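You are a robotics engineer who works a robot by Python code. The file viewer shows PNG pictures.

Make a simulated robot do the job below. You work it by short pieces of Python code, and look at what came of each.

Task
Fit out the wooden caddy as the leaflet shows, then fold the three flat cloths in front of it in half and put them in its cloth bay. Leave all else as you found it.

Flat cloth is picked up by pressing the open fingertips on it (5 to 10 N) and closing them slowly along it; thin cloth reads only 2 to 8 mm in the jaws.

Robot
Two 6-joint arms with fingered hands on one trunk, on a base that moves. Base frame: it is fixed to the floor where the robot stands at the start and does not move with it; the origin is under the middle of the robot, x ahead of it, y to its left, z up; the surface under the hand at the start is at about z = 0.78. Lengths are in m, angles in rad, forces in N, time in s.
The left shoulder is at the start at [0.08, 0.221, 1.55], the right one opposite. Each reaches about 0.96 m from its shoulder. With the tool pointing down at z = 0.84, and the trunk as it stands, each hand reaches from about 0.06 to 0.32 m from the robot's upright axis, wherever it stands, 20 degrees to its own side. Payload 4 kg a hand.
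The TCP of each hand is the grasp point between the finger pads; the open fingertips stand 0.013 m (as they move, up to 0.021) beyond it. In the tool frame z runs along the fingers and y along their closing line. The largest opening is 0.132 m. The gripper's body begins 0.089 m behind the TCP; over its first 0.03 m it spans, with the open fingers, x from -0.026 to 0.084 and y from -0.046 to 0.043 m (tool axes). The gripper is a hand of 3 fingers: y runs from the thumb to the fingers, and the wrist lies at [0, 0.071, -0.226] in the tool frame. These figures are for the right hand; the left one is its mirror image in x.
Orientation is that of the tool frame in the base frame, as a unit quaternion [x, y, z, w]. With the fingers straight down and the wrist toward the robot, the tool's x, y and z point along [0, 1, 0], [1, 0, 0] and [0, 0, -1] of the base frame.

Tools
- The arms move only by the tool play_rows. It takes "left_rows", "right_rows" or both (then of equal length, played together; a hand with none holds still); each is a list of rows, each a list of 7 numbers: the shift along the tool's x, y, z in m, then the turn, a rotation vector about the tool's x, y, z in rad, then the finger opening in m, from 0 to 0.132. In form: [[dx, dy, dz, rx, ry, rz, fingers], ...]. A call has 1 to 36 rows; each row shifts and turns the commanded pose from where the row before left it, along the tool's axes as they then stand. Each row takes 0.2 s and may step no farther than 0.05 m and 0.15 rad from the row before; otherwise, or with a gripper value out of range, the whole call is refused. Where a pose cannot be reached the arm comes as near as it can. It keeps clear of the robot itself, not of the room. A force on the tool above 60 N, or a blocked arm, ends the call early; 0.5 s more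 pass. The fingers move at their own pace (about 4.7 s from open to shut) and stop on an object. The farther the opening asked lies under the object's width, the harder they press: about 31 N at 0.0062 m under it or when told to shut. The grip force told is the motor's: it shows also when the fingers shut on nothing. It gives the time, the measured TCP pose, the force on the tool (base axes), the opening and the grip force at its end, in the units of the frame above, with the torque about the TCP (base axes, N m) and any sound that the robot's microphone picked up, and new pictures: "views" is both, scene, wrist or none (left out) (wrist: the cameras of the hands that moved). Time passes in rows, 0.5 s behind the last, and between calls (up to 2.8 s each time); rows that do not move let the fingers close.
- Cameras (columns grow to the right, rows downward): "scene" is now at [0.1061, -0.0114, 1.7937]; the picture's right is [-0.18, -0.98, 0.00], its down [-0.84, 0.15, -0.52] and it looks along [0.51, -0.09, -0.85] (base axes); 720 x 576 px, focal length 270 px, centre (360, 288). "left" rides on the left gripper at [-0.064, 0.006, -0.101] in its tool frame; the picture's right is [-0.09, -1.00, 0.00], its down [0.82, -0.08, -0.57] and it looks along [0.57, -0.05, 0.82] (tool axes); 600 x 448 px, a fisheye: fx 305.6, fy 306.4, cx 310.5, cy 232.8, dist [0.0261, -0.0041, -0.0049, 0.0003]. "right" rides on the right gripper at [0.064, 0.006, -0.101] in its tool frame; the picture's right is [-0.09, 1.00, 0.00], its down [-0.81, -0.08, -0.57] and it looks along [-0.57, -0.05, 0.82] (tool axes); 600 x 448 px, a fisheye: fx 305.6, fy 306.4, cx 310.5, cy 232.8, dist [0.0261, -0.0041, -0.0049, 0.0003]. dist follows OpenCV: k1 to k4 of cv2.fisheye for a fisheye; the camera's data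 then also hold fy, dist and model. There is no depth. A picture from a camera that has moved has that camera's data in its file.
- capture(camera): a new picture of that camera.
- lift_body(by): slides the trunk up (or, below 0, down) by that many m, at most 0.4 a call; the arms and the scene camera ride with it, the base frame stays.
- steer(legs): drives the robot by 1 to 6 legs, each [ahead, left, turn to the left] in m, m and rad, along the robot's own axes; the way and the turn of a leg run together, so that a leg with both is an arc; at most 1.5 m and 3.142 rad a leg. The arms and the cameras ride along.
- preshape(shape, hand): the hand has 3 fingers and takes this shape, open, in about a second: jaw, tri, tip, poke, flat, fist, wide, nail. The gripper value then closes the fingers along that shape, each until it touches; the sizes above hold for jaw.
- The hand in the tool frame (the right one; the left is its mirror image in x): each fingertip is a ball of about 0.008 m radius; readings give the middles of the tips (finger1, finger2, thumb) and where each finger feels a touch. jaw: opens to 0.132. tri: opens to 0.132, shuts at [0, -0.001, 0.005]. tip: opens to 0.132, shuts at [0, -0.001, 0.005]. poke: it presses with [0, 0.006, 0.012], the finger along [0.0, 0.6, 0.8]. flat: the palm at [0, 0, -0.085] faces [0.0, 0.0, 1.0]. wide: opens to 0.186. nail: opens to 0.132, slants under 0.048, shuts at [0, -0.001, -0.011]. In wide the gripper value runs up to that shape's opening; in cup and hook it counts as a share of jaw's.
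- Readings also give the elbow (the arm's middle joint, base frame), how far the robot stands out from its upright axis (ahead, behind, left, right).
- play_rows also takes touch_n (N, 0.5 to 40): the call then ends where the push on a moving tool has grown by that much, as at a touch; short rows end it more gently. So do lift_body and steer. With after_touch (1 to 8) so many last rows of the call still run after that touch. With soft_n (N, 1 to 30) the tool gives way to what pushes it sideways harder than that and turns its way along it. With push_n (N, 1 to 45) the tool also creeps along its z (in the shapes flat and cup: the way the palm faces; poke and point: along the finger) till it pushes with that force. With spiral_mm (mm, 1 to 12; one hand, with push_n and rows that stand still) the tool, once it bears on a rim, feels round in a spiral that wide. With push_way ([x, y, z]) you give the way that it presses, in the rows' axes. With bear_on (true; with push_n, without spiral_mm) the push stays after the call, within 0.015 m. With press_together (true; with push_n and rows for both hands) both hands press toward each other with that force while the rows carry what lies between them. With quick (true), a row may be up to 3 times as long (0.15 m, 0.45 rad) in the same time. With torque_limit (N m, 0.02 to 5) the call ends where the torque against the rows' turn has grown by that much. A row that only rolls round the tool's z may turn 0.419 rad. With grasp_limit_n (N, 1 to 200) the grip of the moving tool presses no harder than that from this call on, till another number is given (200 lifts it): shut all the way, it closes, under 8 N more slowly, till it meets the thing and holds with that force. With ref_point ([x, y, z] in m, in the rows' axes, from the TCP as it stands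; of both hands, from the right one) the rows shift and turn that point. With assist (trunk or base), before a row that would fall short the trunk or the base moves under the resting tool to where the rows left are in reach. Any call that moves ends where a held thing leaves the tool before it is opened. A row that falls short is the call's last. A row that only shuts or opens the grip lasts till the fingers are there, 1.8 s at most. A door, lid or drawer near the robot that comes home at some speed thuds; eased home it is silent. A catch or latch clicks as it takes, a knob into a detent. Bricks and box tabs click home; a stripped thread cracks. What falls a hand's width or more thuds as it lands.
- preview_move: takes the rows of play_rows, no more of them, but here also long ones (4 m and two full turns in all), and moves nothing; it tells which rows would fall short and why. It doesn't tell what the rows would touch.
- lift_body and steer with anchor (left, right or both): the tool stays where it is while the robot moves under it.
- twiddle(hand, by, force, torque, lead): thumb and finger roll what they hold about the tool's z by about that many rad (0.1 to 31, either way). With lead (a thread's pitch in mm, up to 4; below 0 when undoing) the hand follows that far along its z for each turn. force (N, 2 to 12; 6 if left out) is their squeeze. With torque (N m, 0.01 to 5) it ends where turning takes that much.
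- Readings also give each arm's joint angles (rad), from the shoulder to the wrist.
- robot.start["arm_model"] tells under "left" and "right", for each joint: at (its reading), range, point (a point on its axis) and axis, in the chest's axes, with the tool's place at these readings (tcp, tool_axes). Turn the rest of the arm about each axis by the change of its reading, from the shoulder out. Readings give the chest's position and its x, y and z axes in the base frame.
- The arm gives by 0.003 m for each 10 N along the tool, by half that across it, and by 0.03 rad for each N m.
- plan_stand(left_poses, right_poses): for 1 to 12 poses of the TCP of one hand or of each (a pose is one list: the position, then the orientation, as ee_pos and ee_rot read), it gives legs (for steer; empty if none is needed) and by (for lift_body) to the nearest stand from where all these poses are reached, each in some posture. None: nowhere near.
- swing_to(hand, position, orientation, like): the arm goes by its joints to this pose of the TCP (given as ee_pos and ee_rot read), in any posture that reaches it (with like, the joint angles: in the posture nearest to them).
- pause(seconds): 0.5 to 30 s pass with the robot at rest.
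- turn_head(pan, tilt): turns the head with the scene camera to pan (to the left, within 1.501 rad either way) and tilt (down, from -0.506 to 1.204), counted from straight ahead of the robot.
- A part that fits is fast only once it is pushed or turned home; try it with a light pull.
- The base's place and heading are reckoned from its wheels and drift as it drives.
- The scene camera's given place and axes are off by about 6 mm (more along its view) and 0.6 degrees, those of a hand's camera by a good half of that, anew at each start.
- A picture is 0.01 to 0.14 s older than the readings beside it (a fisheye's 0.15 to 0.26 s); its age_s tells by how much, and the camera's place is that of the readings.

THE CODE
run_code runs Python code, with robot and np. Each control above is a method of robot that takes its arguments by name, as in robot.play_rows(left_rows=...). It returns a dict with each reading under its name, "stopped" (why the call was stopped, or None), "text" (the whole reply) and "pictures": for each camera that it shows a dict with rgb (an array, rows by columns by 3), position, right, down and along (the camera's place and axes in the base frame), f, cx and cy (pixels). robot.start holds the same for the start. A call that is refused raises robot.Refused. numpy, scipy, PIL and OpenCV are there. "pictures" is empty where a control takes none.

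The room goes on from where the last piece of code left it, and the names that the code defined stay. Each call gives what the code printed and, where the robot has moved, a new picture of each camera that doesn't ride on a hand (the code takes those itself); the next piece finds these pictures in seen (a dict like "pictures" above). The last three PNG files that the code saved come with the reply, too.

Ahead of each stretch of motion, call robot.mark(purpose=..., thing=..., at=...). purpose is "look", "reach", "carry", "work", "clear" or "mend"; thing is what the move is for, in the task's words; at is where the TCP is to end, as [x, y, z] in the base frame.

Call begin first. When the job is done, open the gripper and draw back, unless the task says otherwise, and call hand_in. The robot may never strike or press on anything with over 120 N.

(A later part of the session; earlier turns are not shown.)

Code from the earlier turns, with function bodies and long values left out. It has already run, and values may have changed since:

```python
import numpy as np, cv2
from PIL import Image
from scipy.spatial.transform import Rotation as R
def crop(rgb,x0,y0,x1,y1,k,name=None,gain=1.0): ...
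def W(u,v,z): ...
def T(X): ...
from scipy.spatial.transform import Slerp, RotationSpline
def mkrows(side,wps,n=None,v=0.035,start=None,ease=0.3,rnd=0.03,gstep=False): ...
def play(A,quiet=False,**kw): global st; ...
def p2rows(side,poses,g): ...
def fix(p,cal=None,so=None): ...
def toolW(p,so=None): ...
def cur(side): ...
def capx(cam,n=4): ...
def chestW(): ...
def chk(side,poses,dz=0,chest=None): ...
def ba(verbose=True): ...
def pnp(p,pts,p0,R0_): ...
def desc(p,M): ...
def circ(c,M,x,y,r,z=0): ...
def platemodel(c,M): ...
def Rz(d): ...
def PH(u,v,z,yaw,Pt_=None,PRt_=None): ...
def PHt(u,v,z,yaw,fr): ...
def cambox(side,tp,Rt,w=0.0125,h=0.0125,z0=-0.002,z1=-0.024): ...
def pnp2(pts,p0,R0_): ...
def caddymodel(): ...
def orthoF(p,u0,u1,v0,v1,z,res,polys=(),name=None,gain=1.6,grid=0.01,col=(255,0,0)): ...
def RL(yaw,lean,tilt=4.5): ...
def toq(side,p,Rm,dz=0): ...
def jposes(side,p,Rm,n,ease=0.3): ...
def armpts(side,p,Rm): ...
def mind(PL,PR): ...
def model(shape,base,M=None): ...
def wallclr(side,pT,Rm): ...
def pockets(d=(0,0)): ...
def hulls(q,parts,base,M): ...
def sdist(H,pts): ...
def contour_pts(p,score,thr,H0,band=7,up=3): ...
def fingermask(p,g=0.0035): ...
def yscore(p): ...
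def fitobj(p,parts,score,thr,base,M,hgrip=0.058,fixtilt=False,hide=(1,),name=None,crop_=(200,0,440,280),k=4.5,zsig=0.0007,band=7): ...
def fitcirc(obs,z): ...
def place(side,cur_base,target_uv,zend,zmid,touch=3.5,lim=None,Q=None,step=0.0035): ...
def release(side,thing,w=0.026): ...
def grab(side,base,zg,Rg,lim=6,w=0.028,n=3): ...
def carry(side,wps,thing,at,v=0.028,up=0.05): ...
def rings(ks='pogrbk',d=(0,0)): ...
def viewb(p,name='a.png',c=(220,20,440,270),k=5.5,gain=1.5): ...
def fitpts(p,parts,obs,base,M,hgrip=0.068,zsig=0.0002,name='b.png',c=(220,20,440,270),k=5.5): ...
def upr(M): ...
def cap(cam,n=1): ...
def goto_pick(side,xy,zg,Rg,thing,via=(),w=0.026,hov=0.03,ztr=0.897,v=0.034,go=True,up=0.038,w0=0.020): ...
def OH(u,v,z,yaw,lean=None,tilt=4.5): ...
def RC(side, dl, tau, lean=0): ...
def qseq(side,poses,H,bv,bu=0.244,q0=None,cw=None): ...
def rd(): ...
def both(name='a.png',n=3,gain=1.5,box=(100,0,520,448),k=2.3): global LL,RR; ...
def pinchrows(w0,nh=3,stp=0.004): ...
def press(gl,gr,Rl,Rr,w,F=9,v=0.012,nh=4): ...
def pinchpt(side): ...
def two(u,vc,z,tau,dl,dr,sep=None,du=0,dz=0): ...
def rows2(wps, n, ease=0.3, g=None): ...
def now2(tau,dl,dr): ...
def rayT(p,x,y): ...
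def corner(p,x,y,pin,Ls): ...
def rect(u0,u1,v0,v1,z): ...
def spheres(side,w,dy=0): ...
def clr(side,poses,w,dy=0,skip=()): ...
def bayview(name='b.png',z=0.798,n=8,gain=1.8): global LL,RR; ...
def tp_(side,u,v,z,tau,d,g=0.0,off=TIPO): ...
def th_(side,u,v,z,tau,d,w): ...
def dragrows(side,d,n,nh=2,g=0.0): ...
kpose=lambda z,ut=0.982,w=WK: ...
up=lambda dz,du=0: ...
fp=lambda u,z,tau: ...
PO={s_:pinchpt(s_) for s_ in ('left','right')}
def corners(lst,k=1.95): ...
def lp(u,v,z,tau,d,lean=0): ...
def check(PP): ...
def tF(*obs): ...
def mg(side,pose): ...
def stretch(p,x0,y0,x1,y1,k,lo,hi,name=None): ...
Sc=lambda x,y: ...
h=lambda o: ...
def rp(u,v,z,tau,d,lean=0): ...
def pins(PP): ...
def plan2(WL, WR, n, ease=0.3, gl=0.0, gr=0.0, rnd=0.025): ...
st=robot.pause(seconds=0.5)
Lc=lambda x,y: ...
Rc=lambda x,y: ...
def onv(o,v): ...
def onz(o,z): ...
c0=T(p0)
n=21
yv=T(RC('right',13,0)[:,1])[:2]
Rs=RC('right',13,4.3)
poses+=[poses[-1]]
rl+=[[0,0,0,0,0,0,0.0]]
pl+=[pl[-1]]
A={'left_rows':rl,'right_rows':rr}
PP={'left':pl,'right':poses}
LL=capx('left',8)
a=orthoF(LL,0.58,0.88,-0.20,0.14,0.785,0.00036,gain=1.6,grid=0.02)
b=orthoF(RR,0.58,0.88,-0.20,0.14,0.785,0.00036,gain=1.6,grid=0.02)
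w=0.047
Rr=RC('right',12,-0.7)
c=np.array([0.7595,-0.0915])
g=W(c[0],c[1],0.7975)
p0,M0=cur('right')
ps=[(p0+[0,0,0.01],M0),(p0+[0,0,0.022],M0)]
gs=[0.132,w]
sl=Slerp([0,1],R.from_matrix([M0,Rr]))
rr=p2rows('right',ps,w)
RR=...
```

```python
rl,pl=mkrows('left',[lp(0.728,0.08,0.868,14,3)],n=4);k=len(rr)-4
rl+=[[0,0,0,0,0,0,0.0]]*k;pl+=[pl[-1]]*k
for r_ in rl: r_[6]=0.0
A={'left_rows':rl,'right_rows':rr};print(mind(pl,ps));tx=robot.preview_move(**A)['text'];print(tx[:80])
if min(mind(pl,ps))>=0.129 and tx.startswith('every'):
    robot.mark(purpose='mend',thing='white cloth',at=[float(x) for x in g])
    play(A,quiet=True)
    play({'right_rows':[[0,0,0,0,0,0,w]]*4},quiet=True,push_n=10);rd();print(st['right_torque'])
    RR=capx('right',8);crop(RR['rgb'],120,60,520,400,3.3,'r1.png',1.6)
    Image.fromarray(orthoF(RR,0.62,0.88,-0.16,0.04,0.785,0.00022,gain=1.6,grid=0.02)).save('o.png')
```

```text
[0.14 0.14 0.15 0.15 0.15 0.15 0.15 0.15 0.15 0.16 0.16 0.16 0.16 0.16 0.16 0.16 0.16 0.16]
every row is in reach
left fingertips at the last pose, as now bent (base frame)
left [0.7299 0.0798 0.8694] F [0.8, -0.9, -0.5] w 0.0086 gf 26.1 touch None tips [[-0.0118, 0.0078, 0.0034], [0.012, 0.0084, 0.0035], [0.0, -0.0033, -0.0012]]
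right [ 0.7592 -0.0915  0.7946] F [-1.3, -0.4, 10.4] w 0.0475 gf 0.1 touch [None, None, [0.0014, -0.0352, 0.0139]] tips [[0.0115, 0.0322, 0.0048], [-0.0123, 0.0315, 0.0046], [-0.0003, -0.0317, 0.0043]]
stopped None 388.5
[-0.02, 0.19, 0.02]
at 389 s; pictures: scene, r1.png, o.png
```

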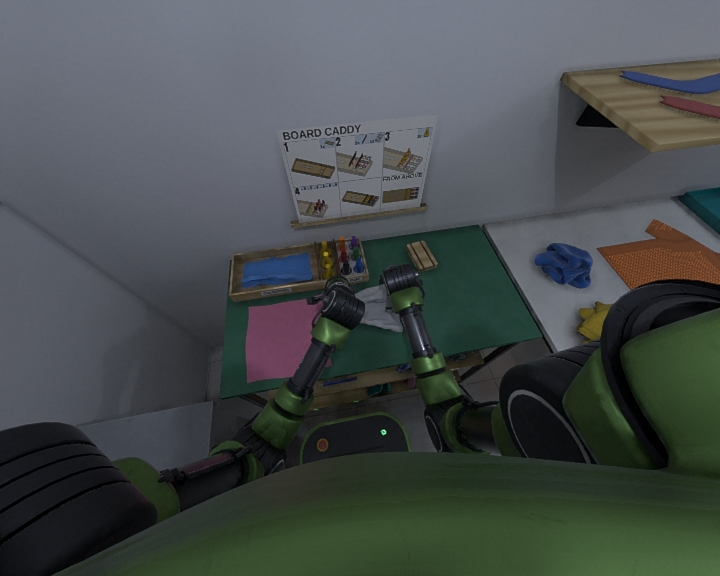

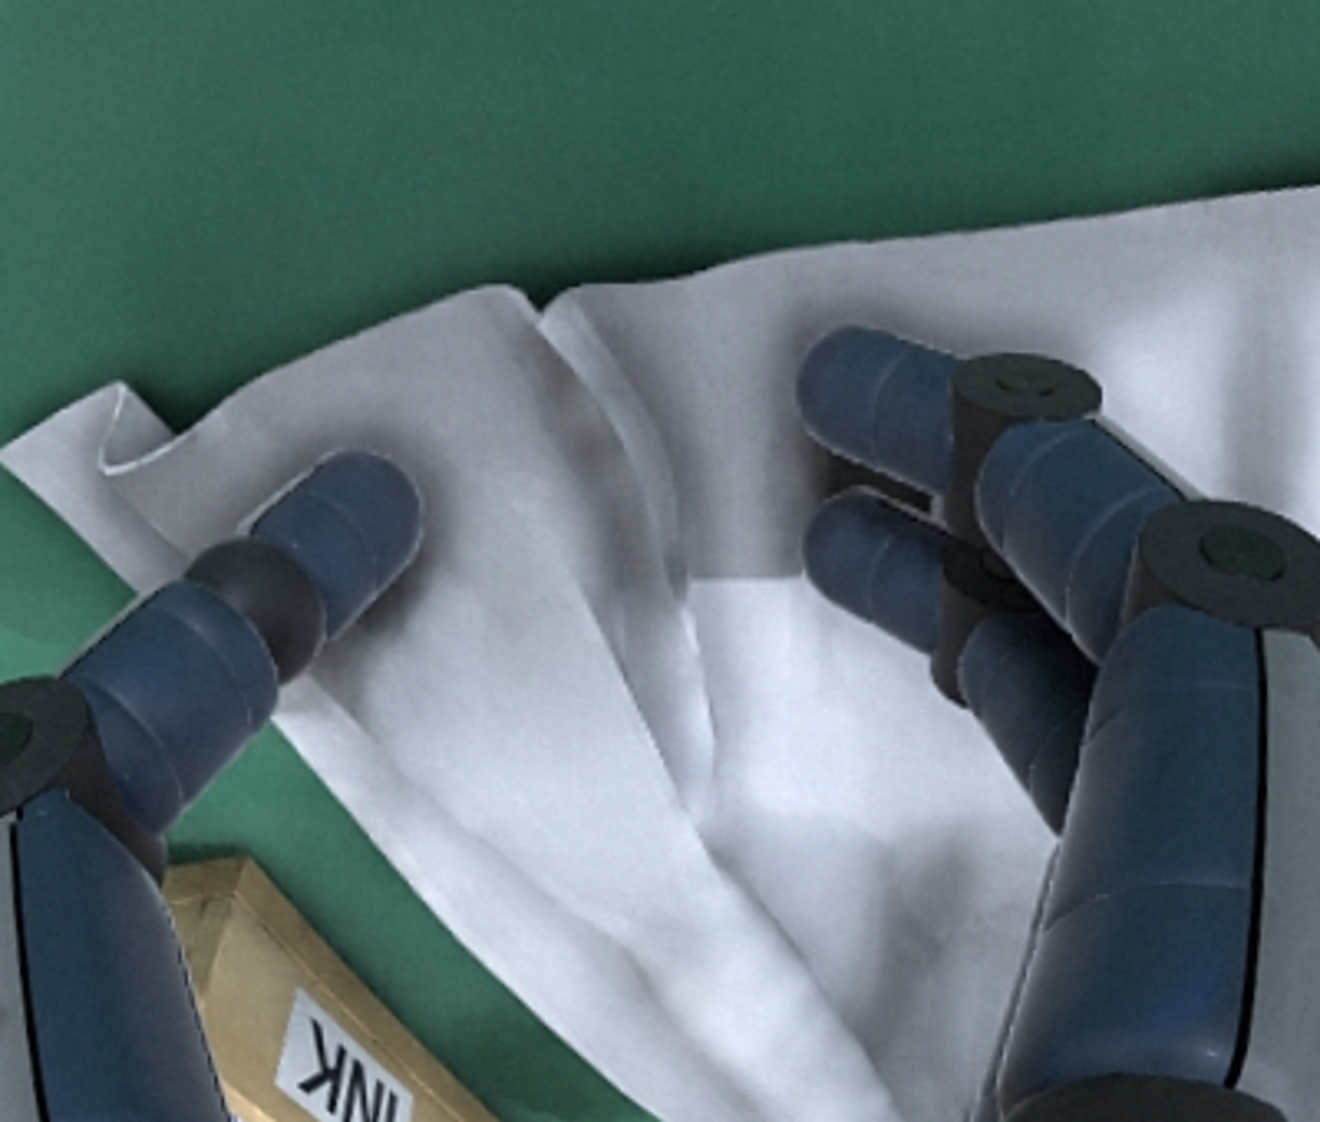

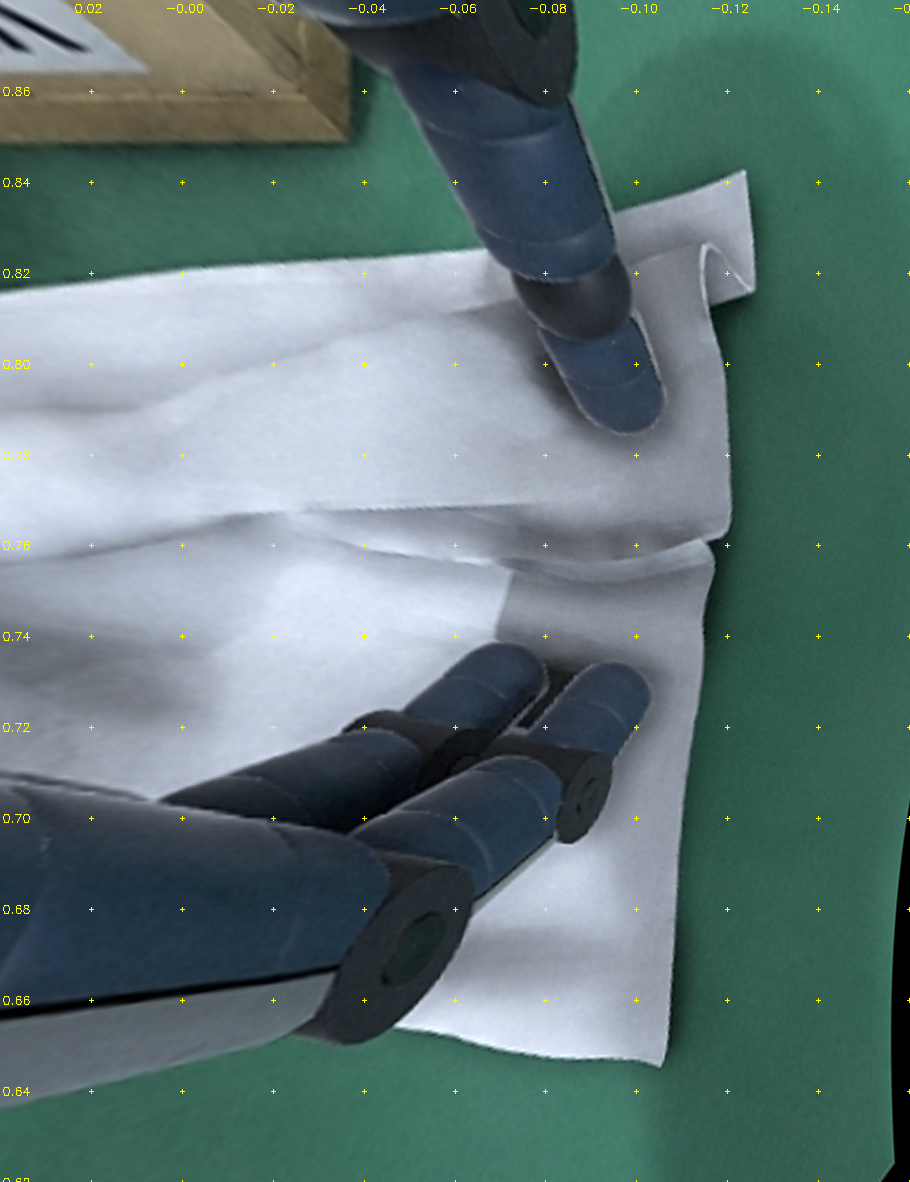

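```python
play({'right_rows':[[0,0,0,0,0,0,0.074]]*3},quiet=True);rd()
RR=capx('right',8);crop(RR['rgb'],120,60,520,400,3.3,'r1.png',1.6)
Image.fromarray(orthoF(RR,0.62,0.88,-0.16,0.04,0.785,0.00022,gain=1.6,grid=0.02)).save('o.png')
```

```text
left [0.7301 0.0797 0.8694] F [0.7, -1.2, -1.1] w 0.0086 gf 25.9 touch None tips [[-0.0118, 0.0078, 0.0034], [0.012, 0.0084, 0.0035], [0.0, -0.0033, -0.0012]]
right [ 0.7591 -0.0919  0.7956] F [-0.2, 0.2, 0.9] w 0.0733 gf 0.1 touch None tips [[0.012, 0.0445, 0.0053], [-0.0121, 0.045, 0.0053], [0.0001, -0.0459, 0.004]]
stopped None 393.0
at 393 s; pictures: scene, r1.png, o.png
```

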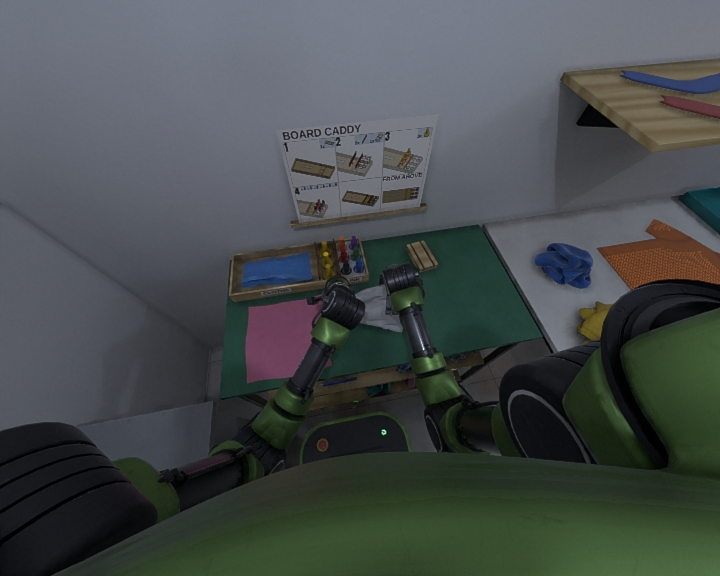

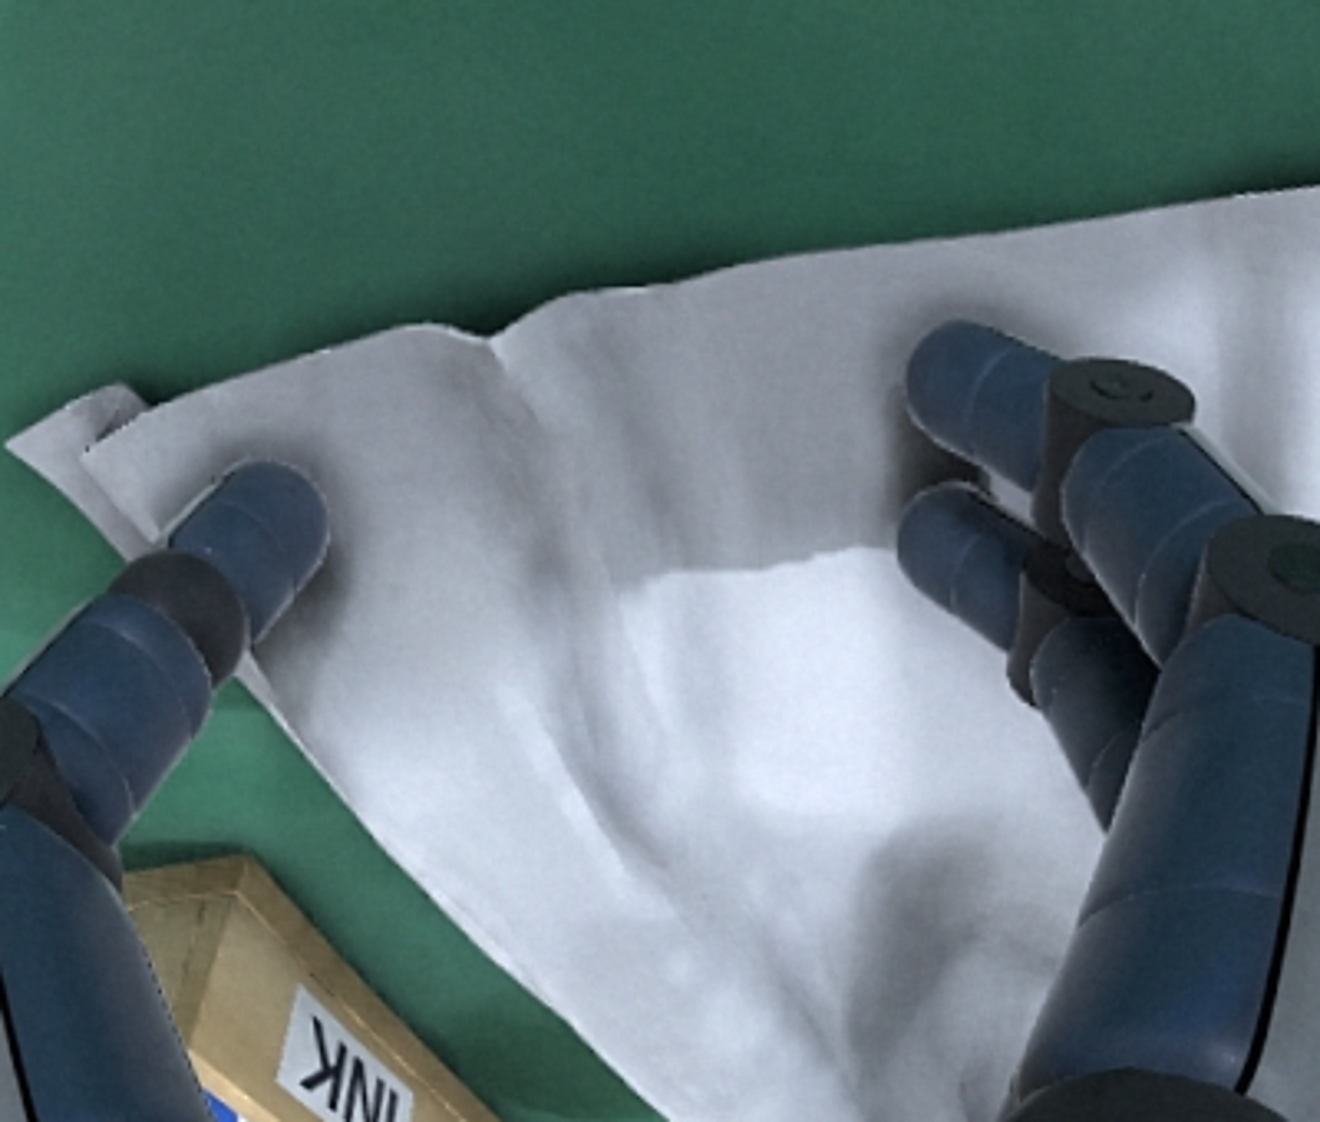

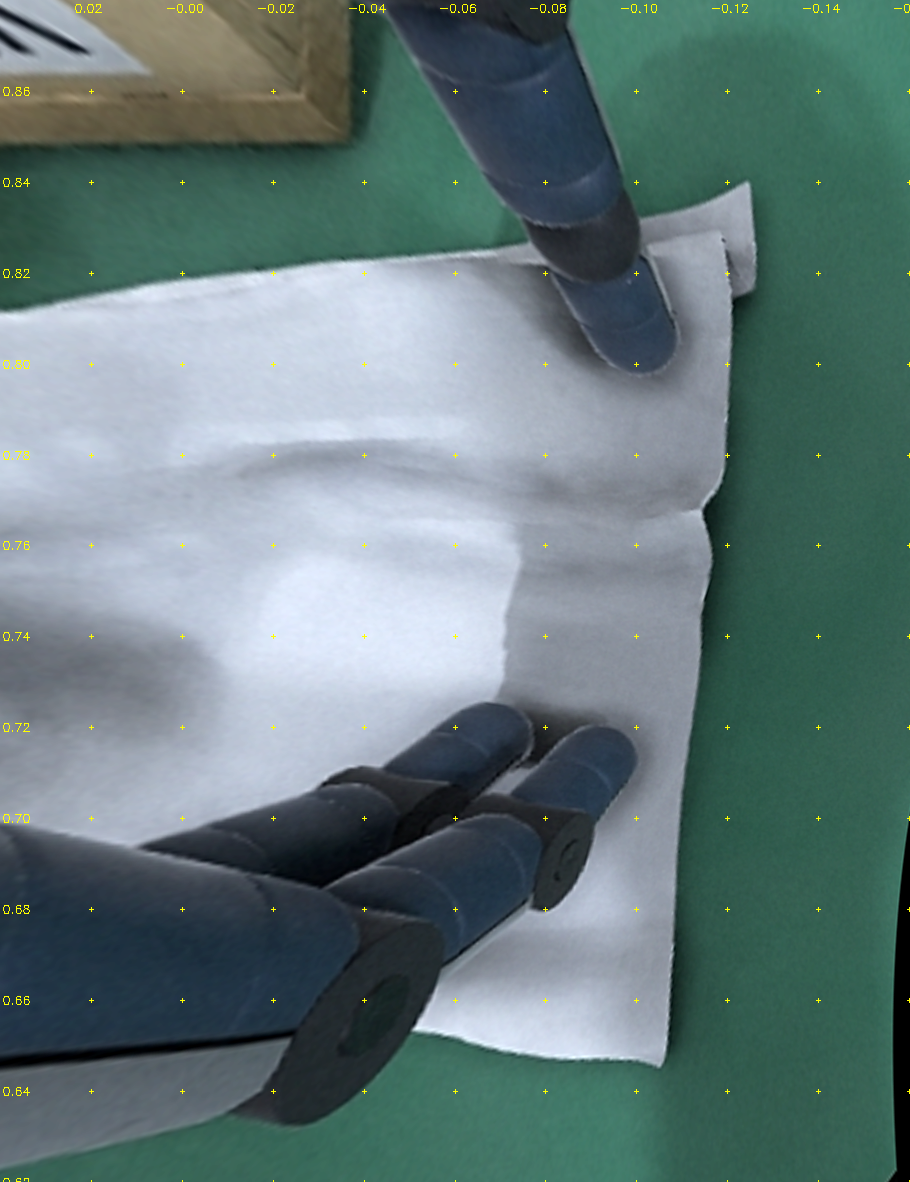

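```python
w=0.064
play({'right_rows':[[0,-0.0015,-0.003,0,0,0,w],[0,-0.002,0,0,0,0,w],[0,-0.001,0.003,0,0,0,w]]},quiet=True)
play({'right_rows':[[0,0,0,0,0,0,w]]*5},quiet=True,push_n=10);rd();print(st['right_torque'])
RR=capx('right',6);a=orthoF(RR,0.62,0.88,-0.16,0.04,0.785,0.00022,gain=1.6,grid=0.02)
Image.fromarray(a).save('o.png')
```

```text
left [0.7297 0.0799 0.8696] F [0.6, -1.0, -1.1] w 0.0086 gf 25.3 touch None tips [[-0.0118, 0.0078, 0.0034], [0.012, 0.0084, 0.0035], [0.0, -0.0033, -0.0012]]
right [ 0.7623 -0.0926  0.7944] F [-4.1, 0.2, 10.1] w 0.0387 gf 0.8 touch None tips [[0.0124, 0.0304, 0.0057], [-0.0121, 0.0275, 0.0054], [-0.0002, -0.0242, 0.0027]]
stopped None 395.4
[-0.01, 0.19, -0.04]
at 395 s; pictures: scene, o.png
```

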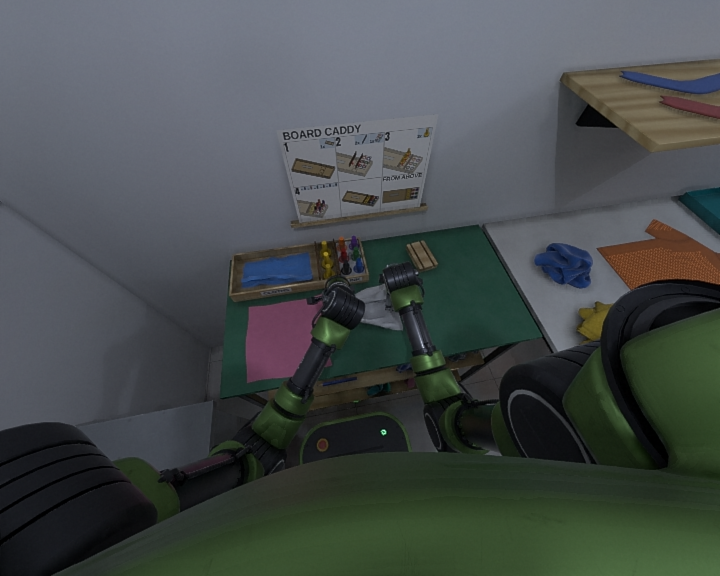

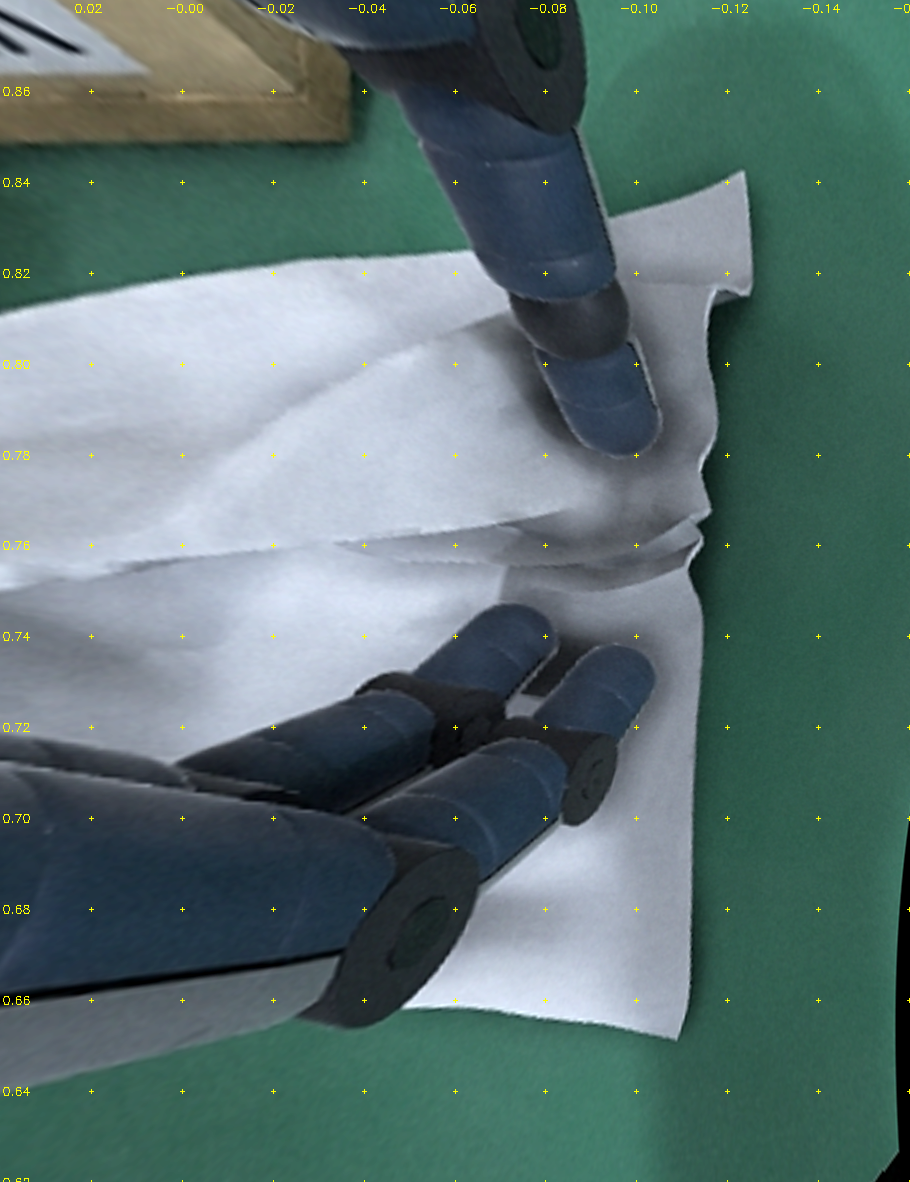

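```python
RR=capx('right',10);crop(RR['rgb'],190,110,430,340,5.4,'r1.png',1.7)
LL=capx('left',8);crop(LL['rgb'],220,200,400,380,6,'l1.png',1.5)
```

```text
at 395 s; pictures: r1.png, l1.png
```

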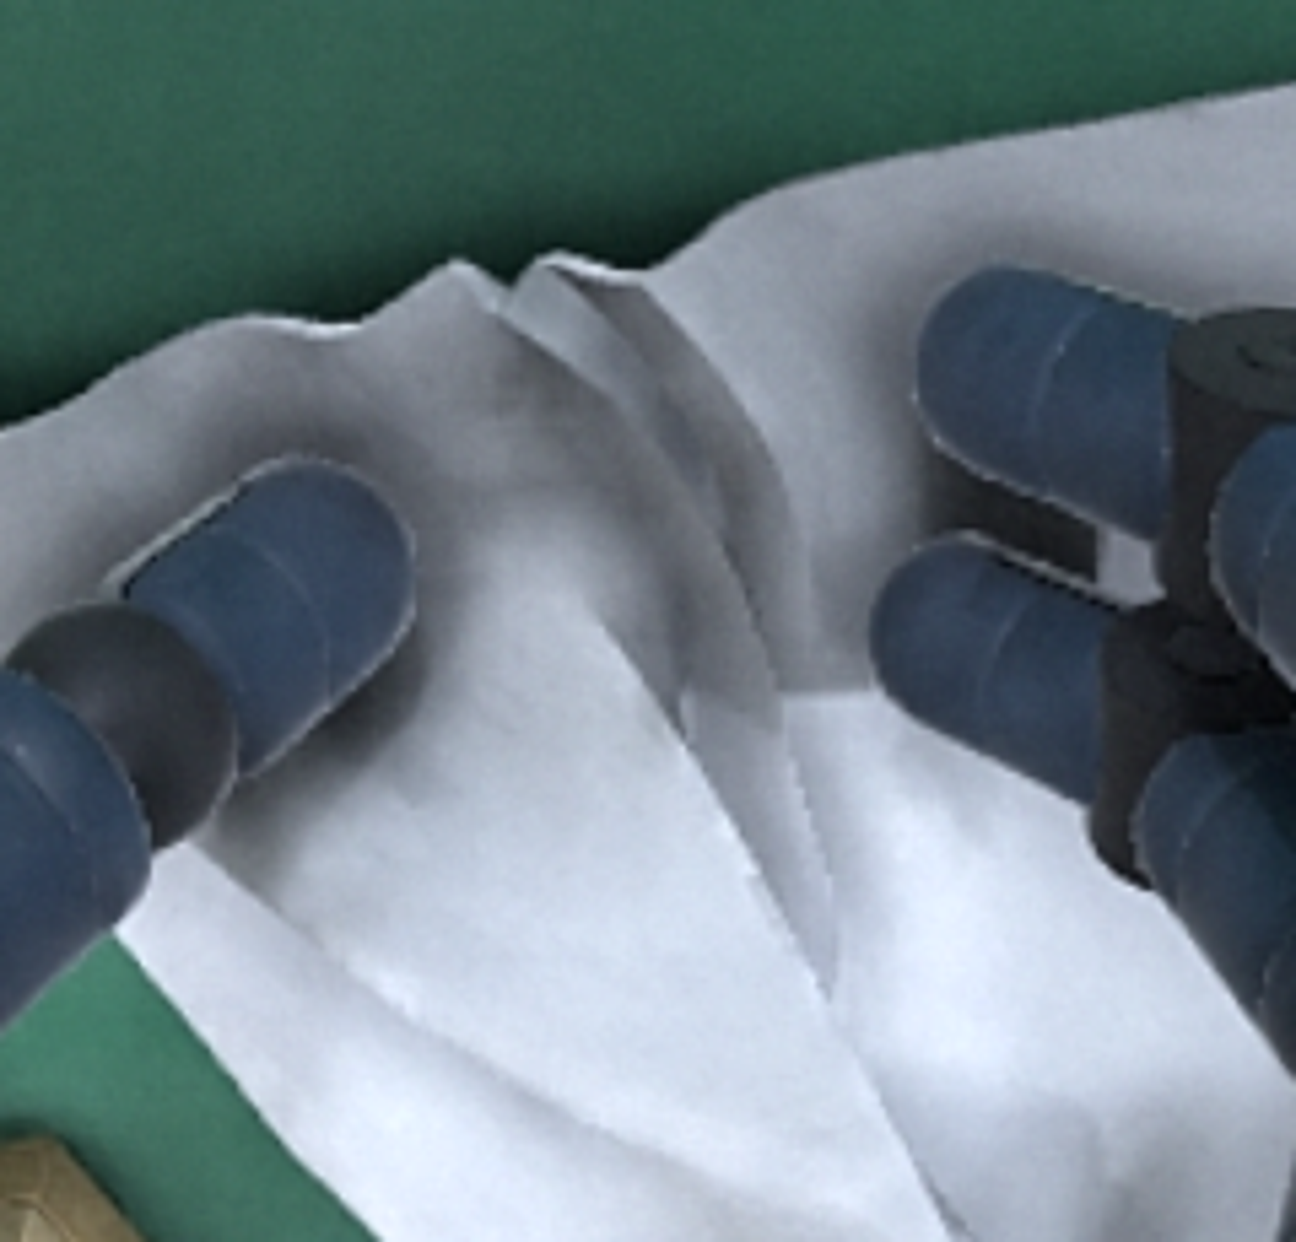

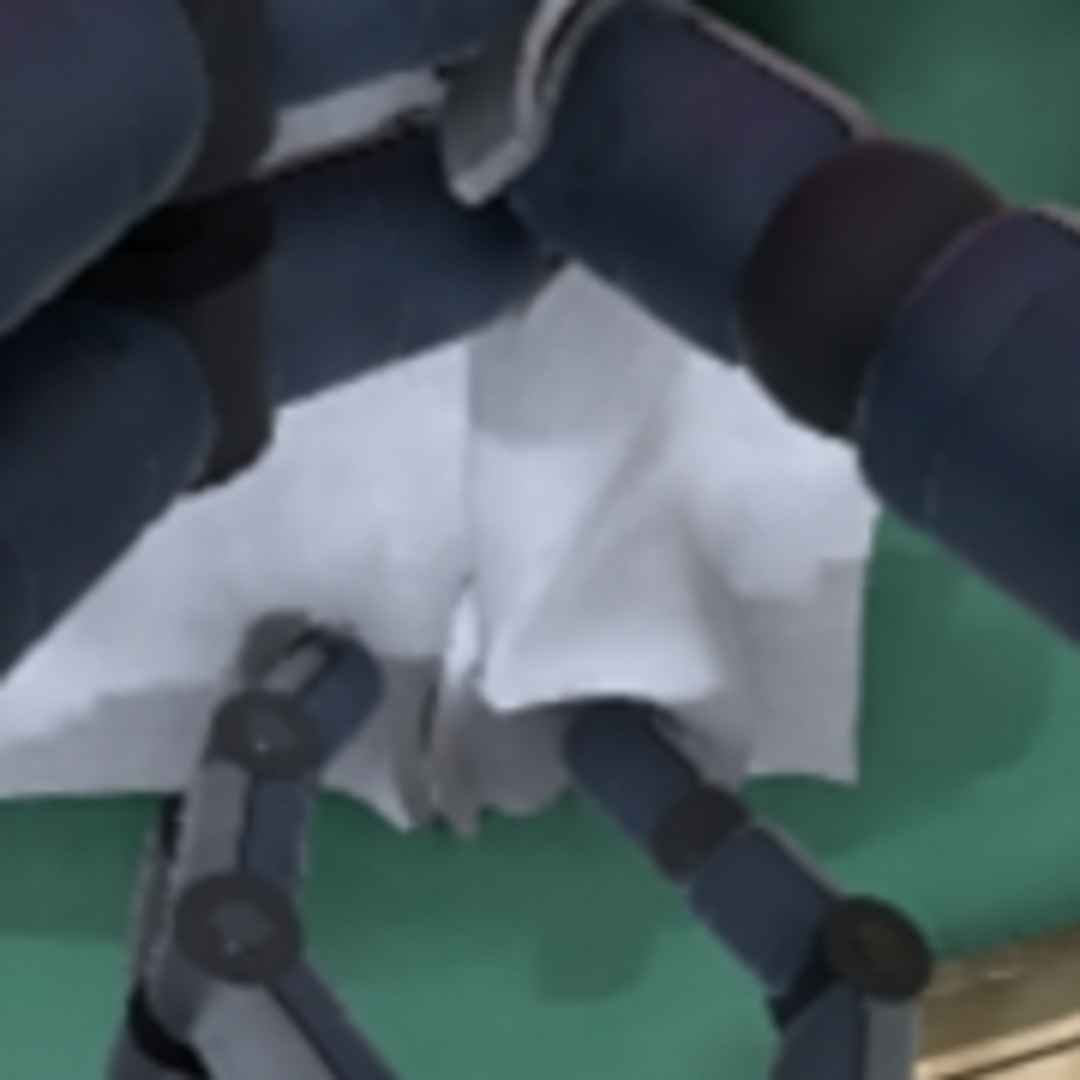

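```python
play({'right_rows':[[0,0,0,0,0,0,0.0]]*3},quiet=True);rd()
RR=capx('right',10);crop(RR['rgb'],190,110,430,340,5.4,'r1.png',1.7)
LL=capx('left',8);crop(LL['rgb'],220,200,400,380,6,'l1.png',1.5)
Image.fromarray(orthoF(RR,0.62,0.88,-0.16,0.04,0.785,0.00022,gain=1.6,grid=0.02)).save('o.png')
```

```text
left [0.7299 0.0793 0.8695] F [0.4, -2.4, -1.6] w 0.0086 gf 25.6 touch None tips [[-0.0118, 0.0078, 0.0034], [0.012, 0.0084, 0.0035], [0.0, -0.0033, -0.0012]]
right [ 0.7635 -0.0929  0.792 ] F [0.4, 0.2, 4.2] w 0.0119 gf 30.9 touch None tips [[0.0119, 0.0089, 0.0019], [-0.0117, 0.007, 0.0023], [-0.0005, -0.0038, -0.0022]]
stopped None 396.9
at 397 s; pictures: scene, r1.png, l1.png, o.png
```

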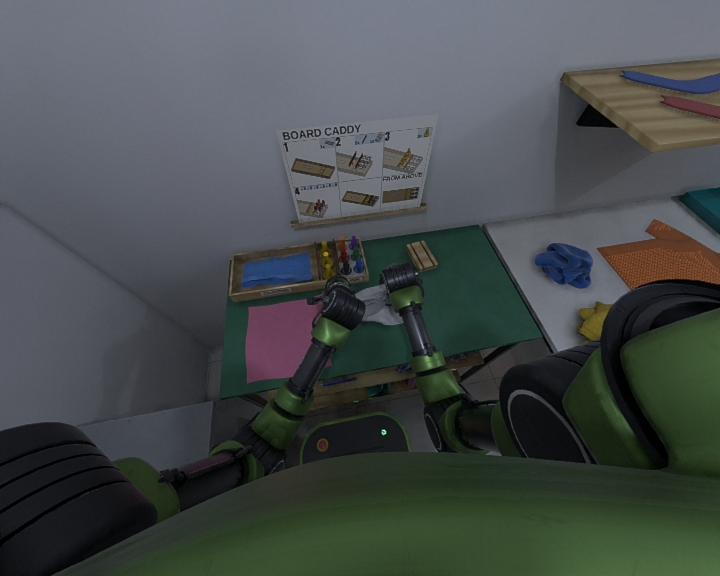

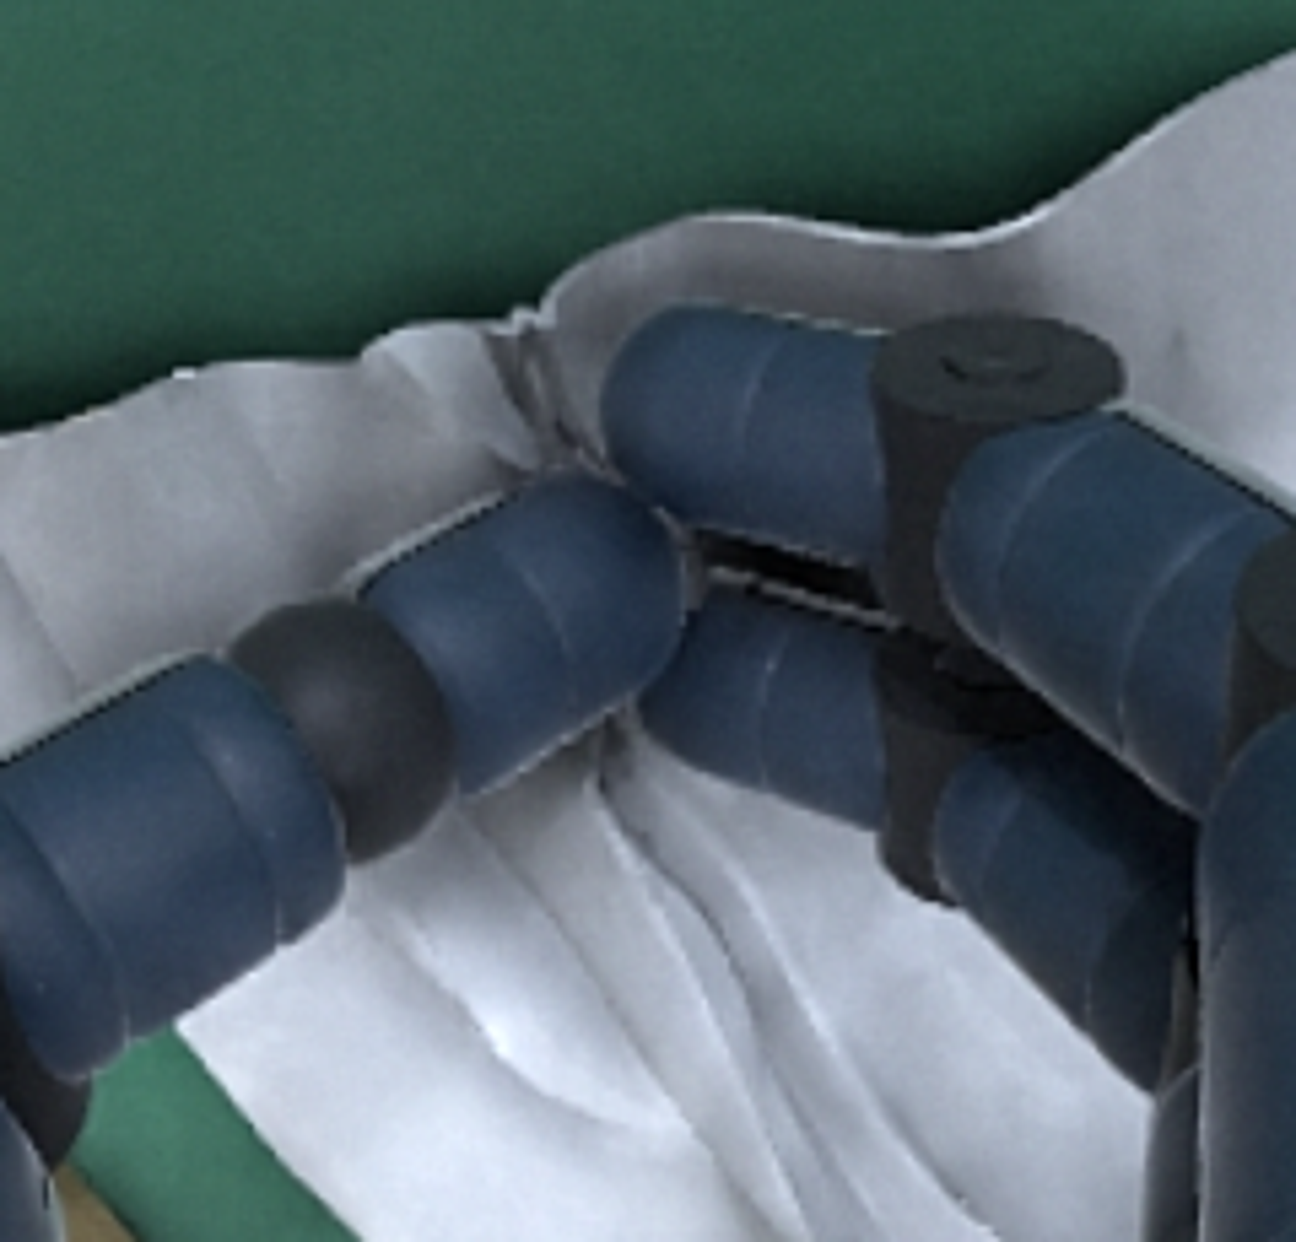

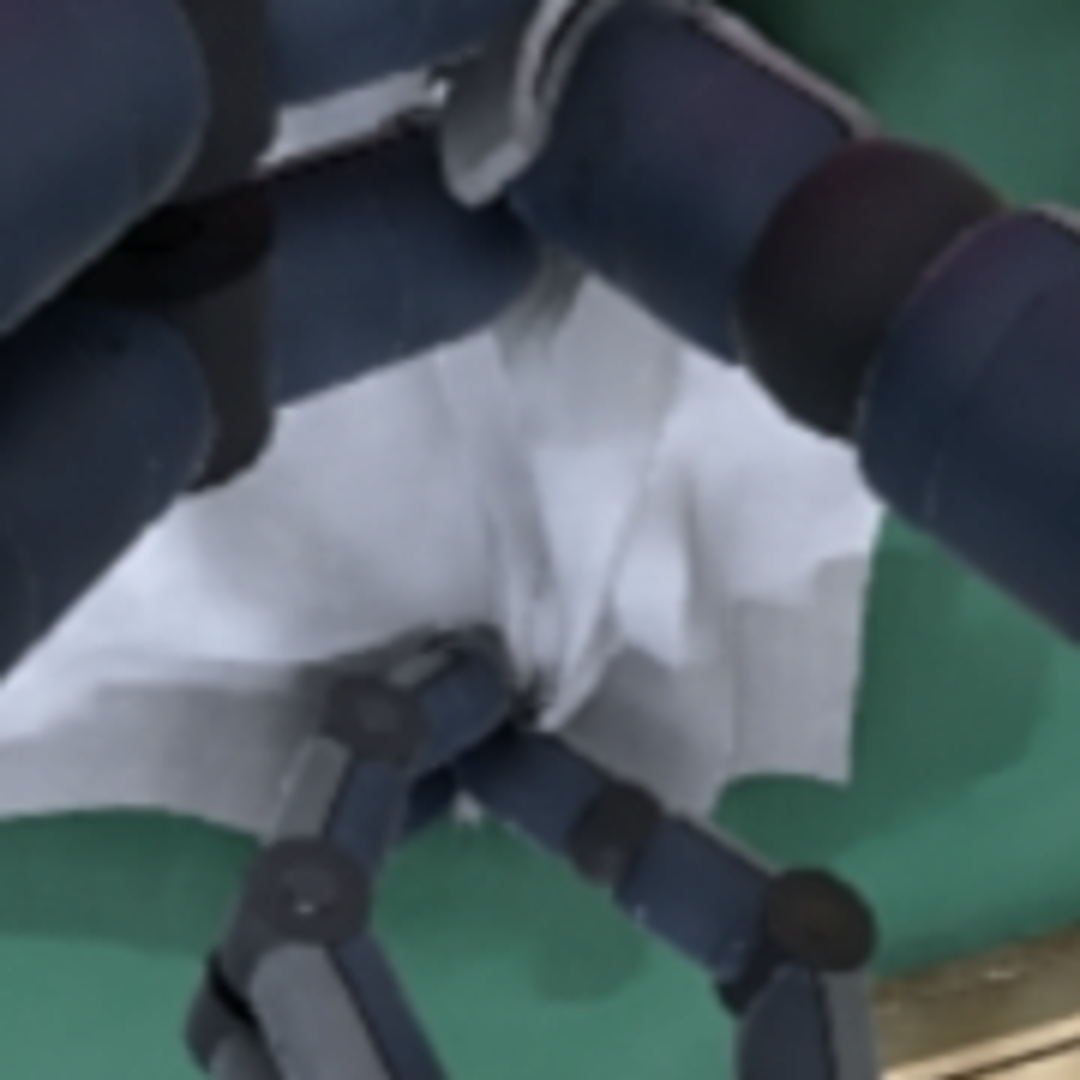

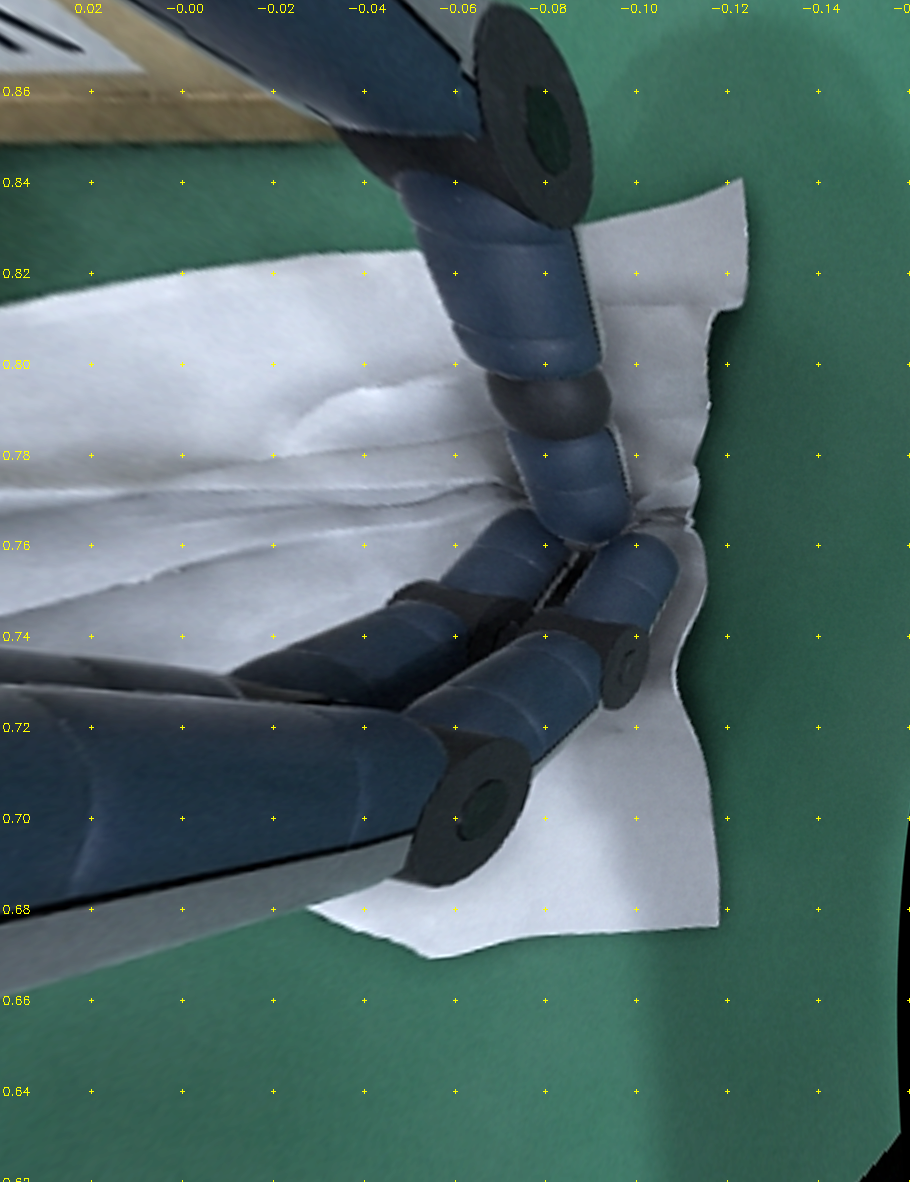

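```python
PO['right']=pinchpt('right');print(PO['right'],T(cur('right')[0]+cur('right')[1]@PO['right']))
WR=[rp(0.759,-0.0915,0.812,-0.7,12),rp(0.757,-0.096,0.835,0,13)]
WL=[lp(0.735,0.077,0.865,10,4),lp(0.742,0.081,0.866,6,5)]
A,PP=plan2(WL,WR,6);check(PP);print(pins(PP)[2].round(3))
if min(mind(PP['left'],PP['right']))>=0.135:
    robot.mark(purpose='mend',thing='white cloth',at=[float(x) for x in PP['right'][-1][0]])
    play(A,quiet=True);rd()
    RR=capx('right',8);crop(RR['rgb'],170,90,470,360,4.4,'r1.png',1.7)
    LL=capx('left',8);crop(LL['rgb'],200,200,420,420,5,'l1.png',1.5)
```

```text
[-0.0002    0.002075 -0.00005 ] [ 0.76150204 -0.09226701  0.79203691]
left [0.6  0.59 0.58 0.56 0.55 0.54] dq 0.02 [-0.65  0.12  0.    1.86 -0.51 -1.35 -2.46]
right [0.2  0.19 0.19 0.18 0.18 0.18] dq 0.03 [-0.09 -0.01  0.    1.94 -0.22 -1.26 -2.82]
arms [0.16 0.16 0.16 0.16 0.16 0.16]
[0.188 0.183 0.179 0.179 0.18  0.18 ]
left [0.7435 0.0813 0.8675] F [0.3, -0.4, -0.1] w 0.0086 gf 25.9 touch None tips [[-0.0118, 0.0078, 0.0034], [0.012, 0.0084, 0.0035], [0.0, -0.0033, -0.0012]]
right [ 0.7588 -0.0966  0.833 ] F [0.3, 0.1, 0.0] w 0.0086 gf 30.5 touch None tips [[0.0125, 0.0082, 0.0027], [-0.0128, 0.0071, 0.0032], [-0.0004, -0.0028, -0.0014]]
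stopped None 398.7
at 400 s; pictures: scene, r1.png, l1.png
```

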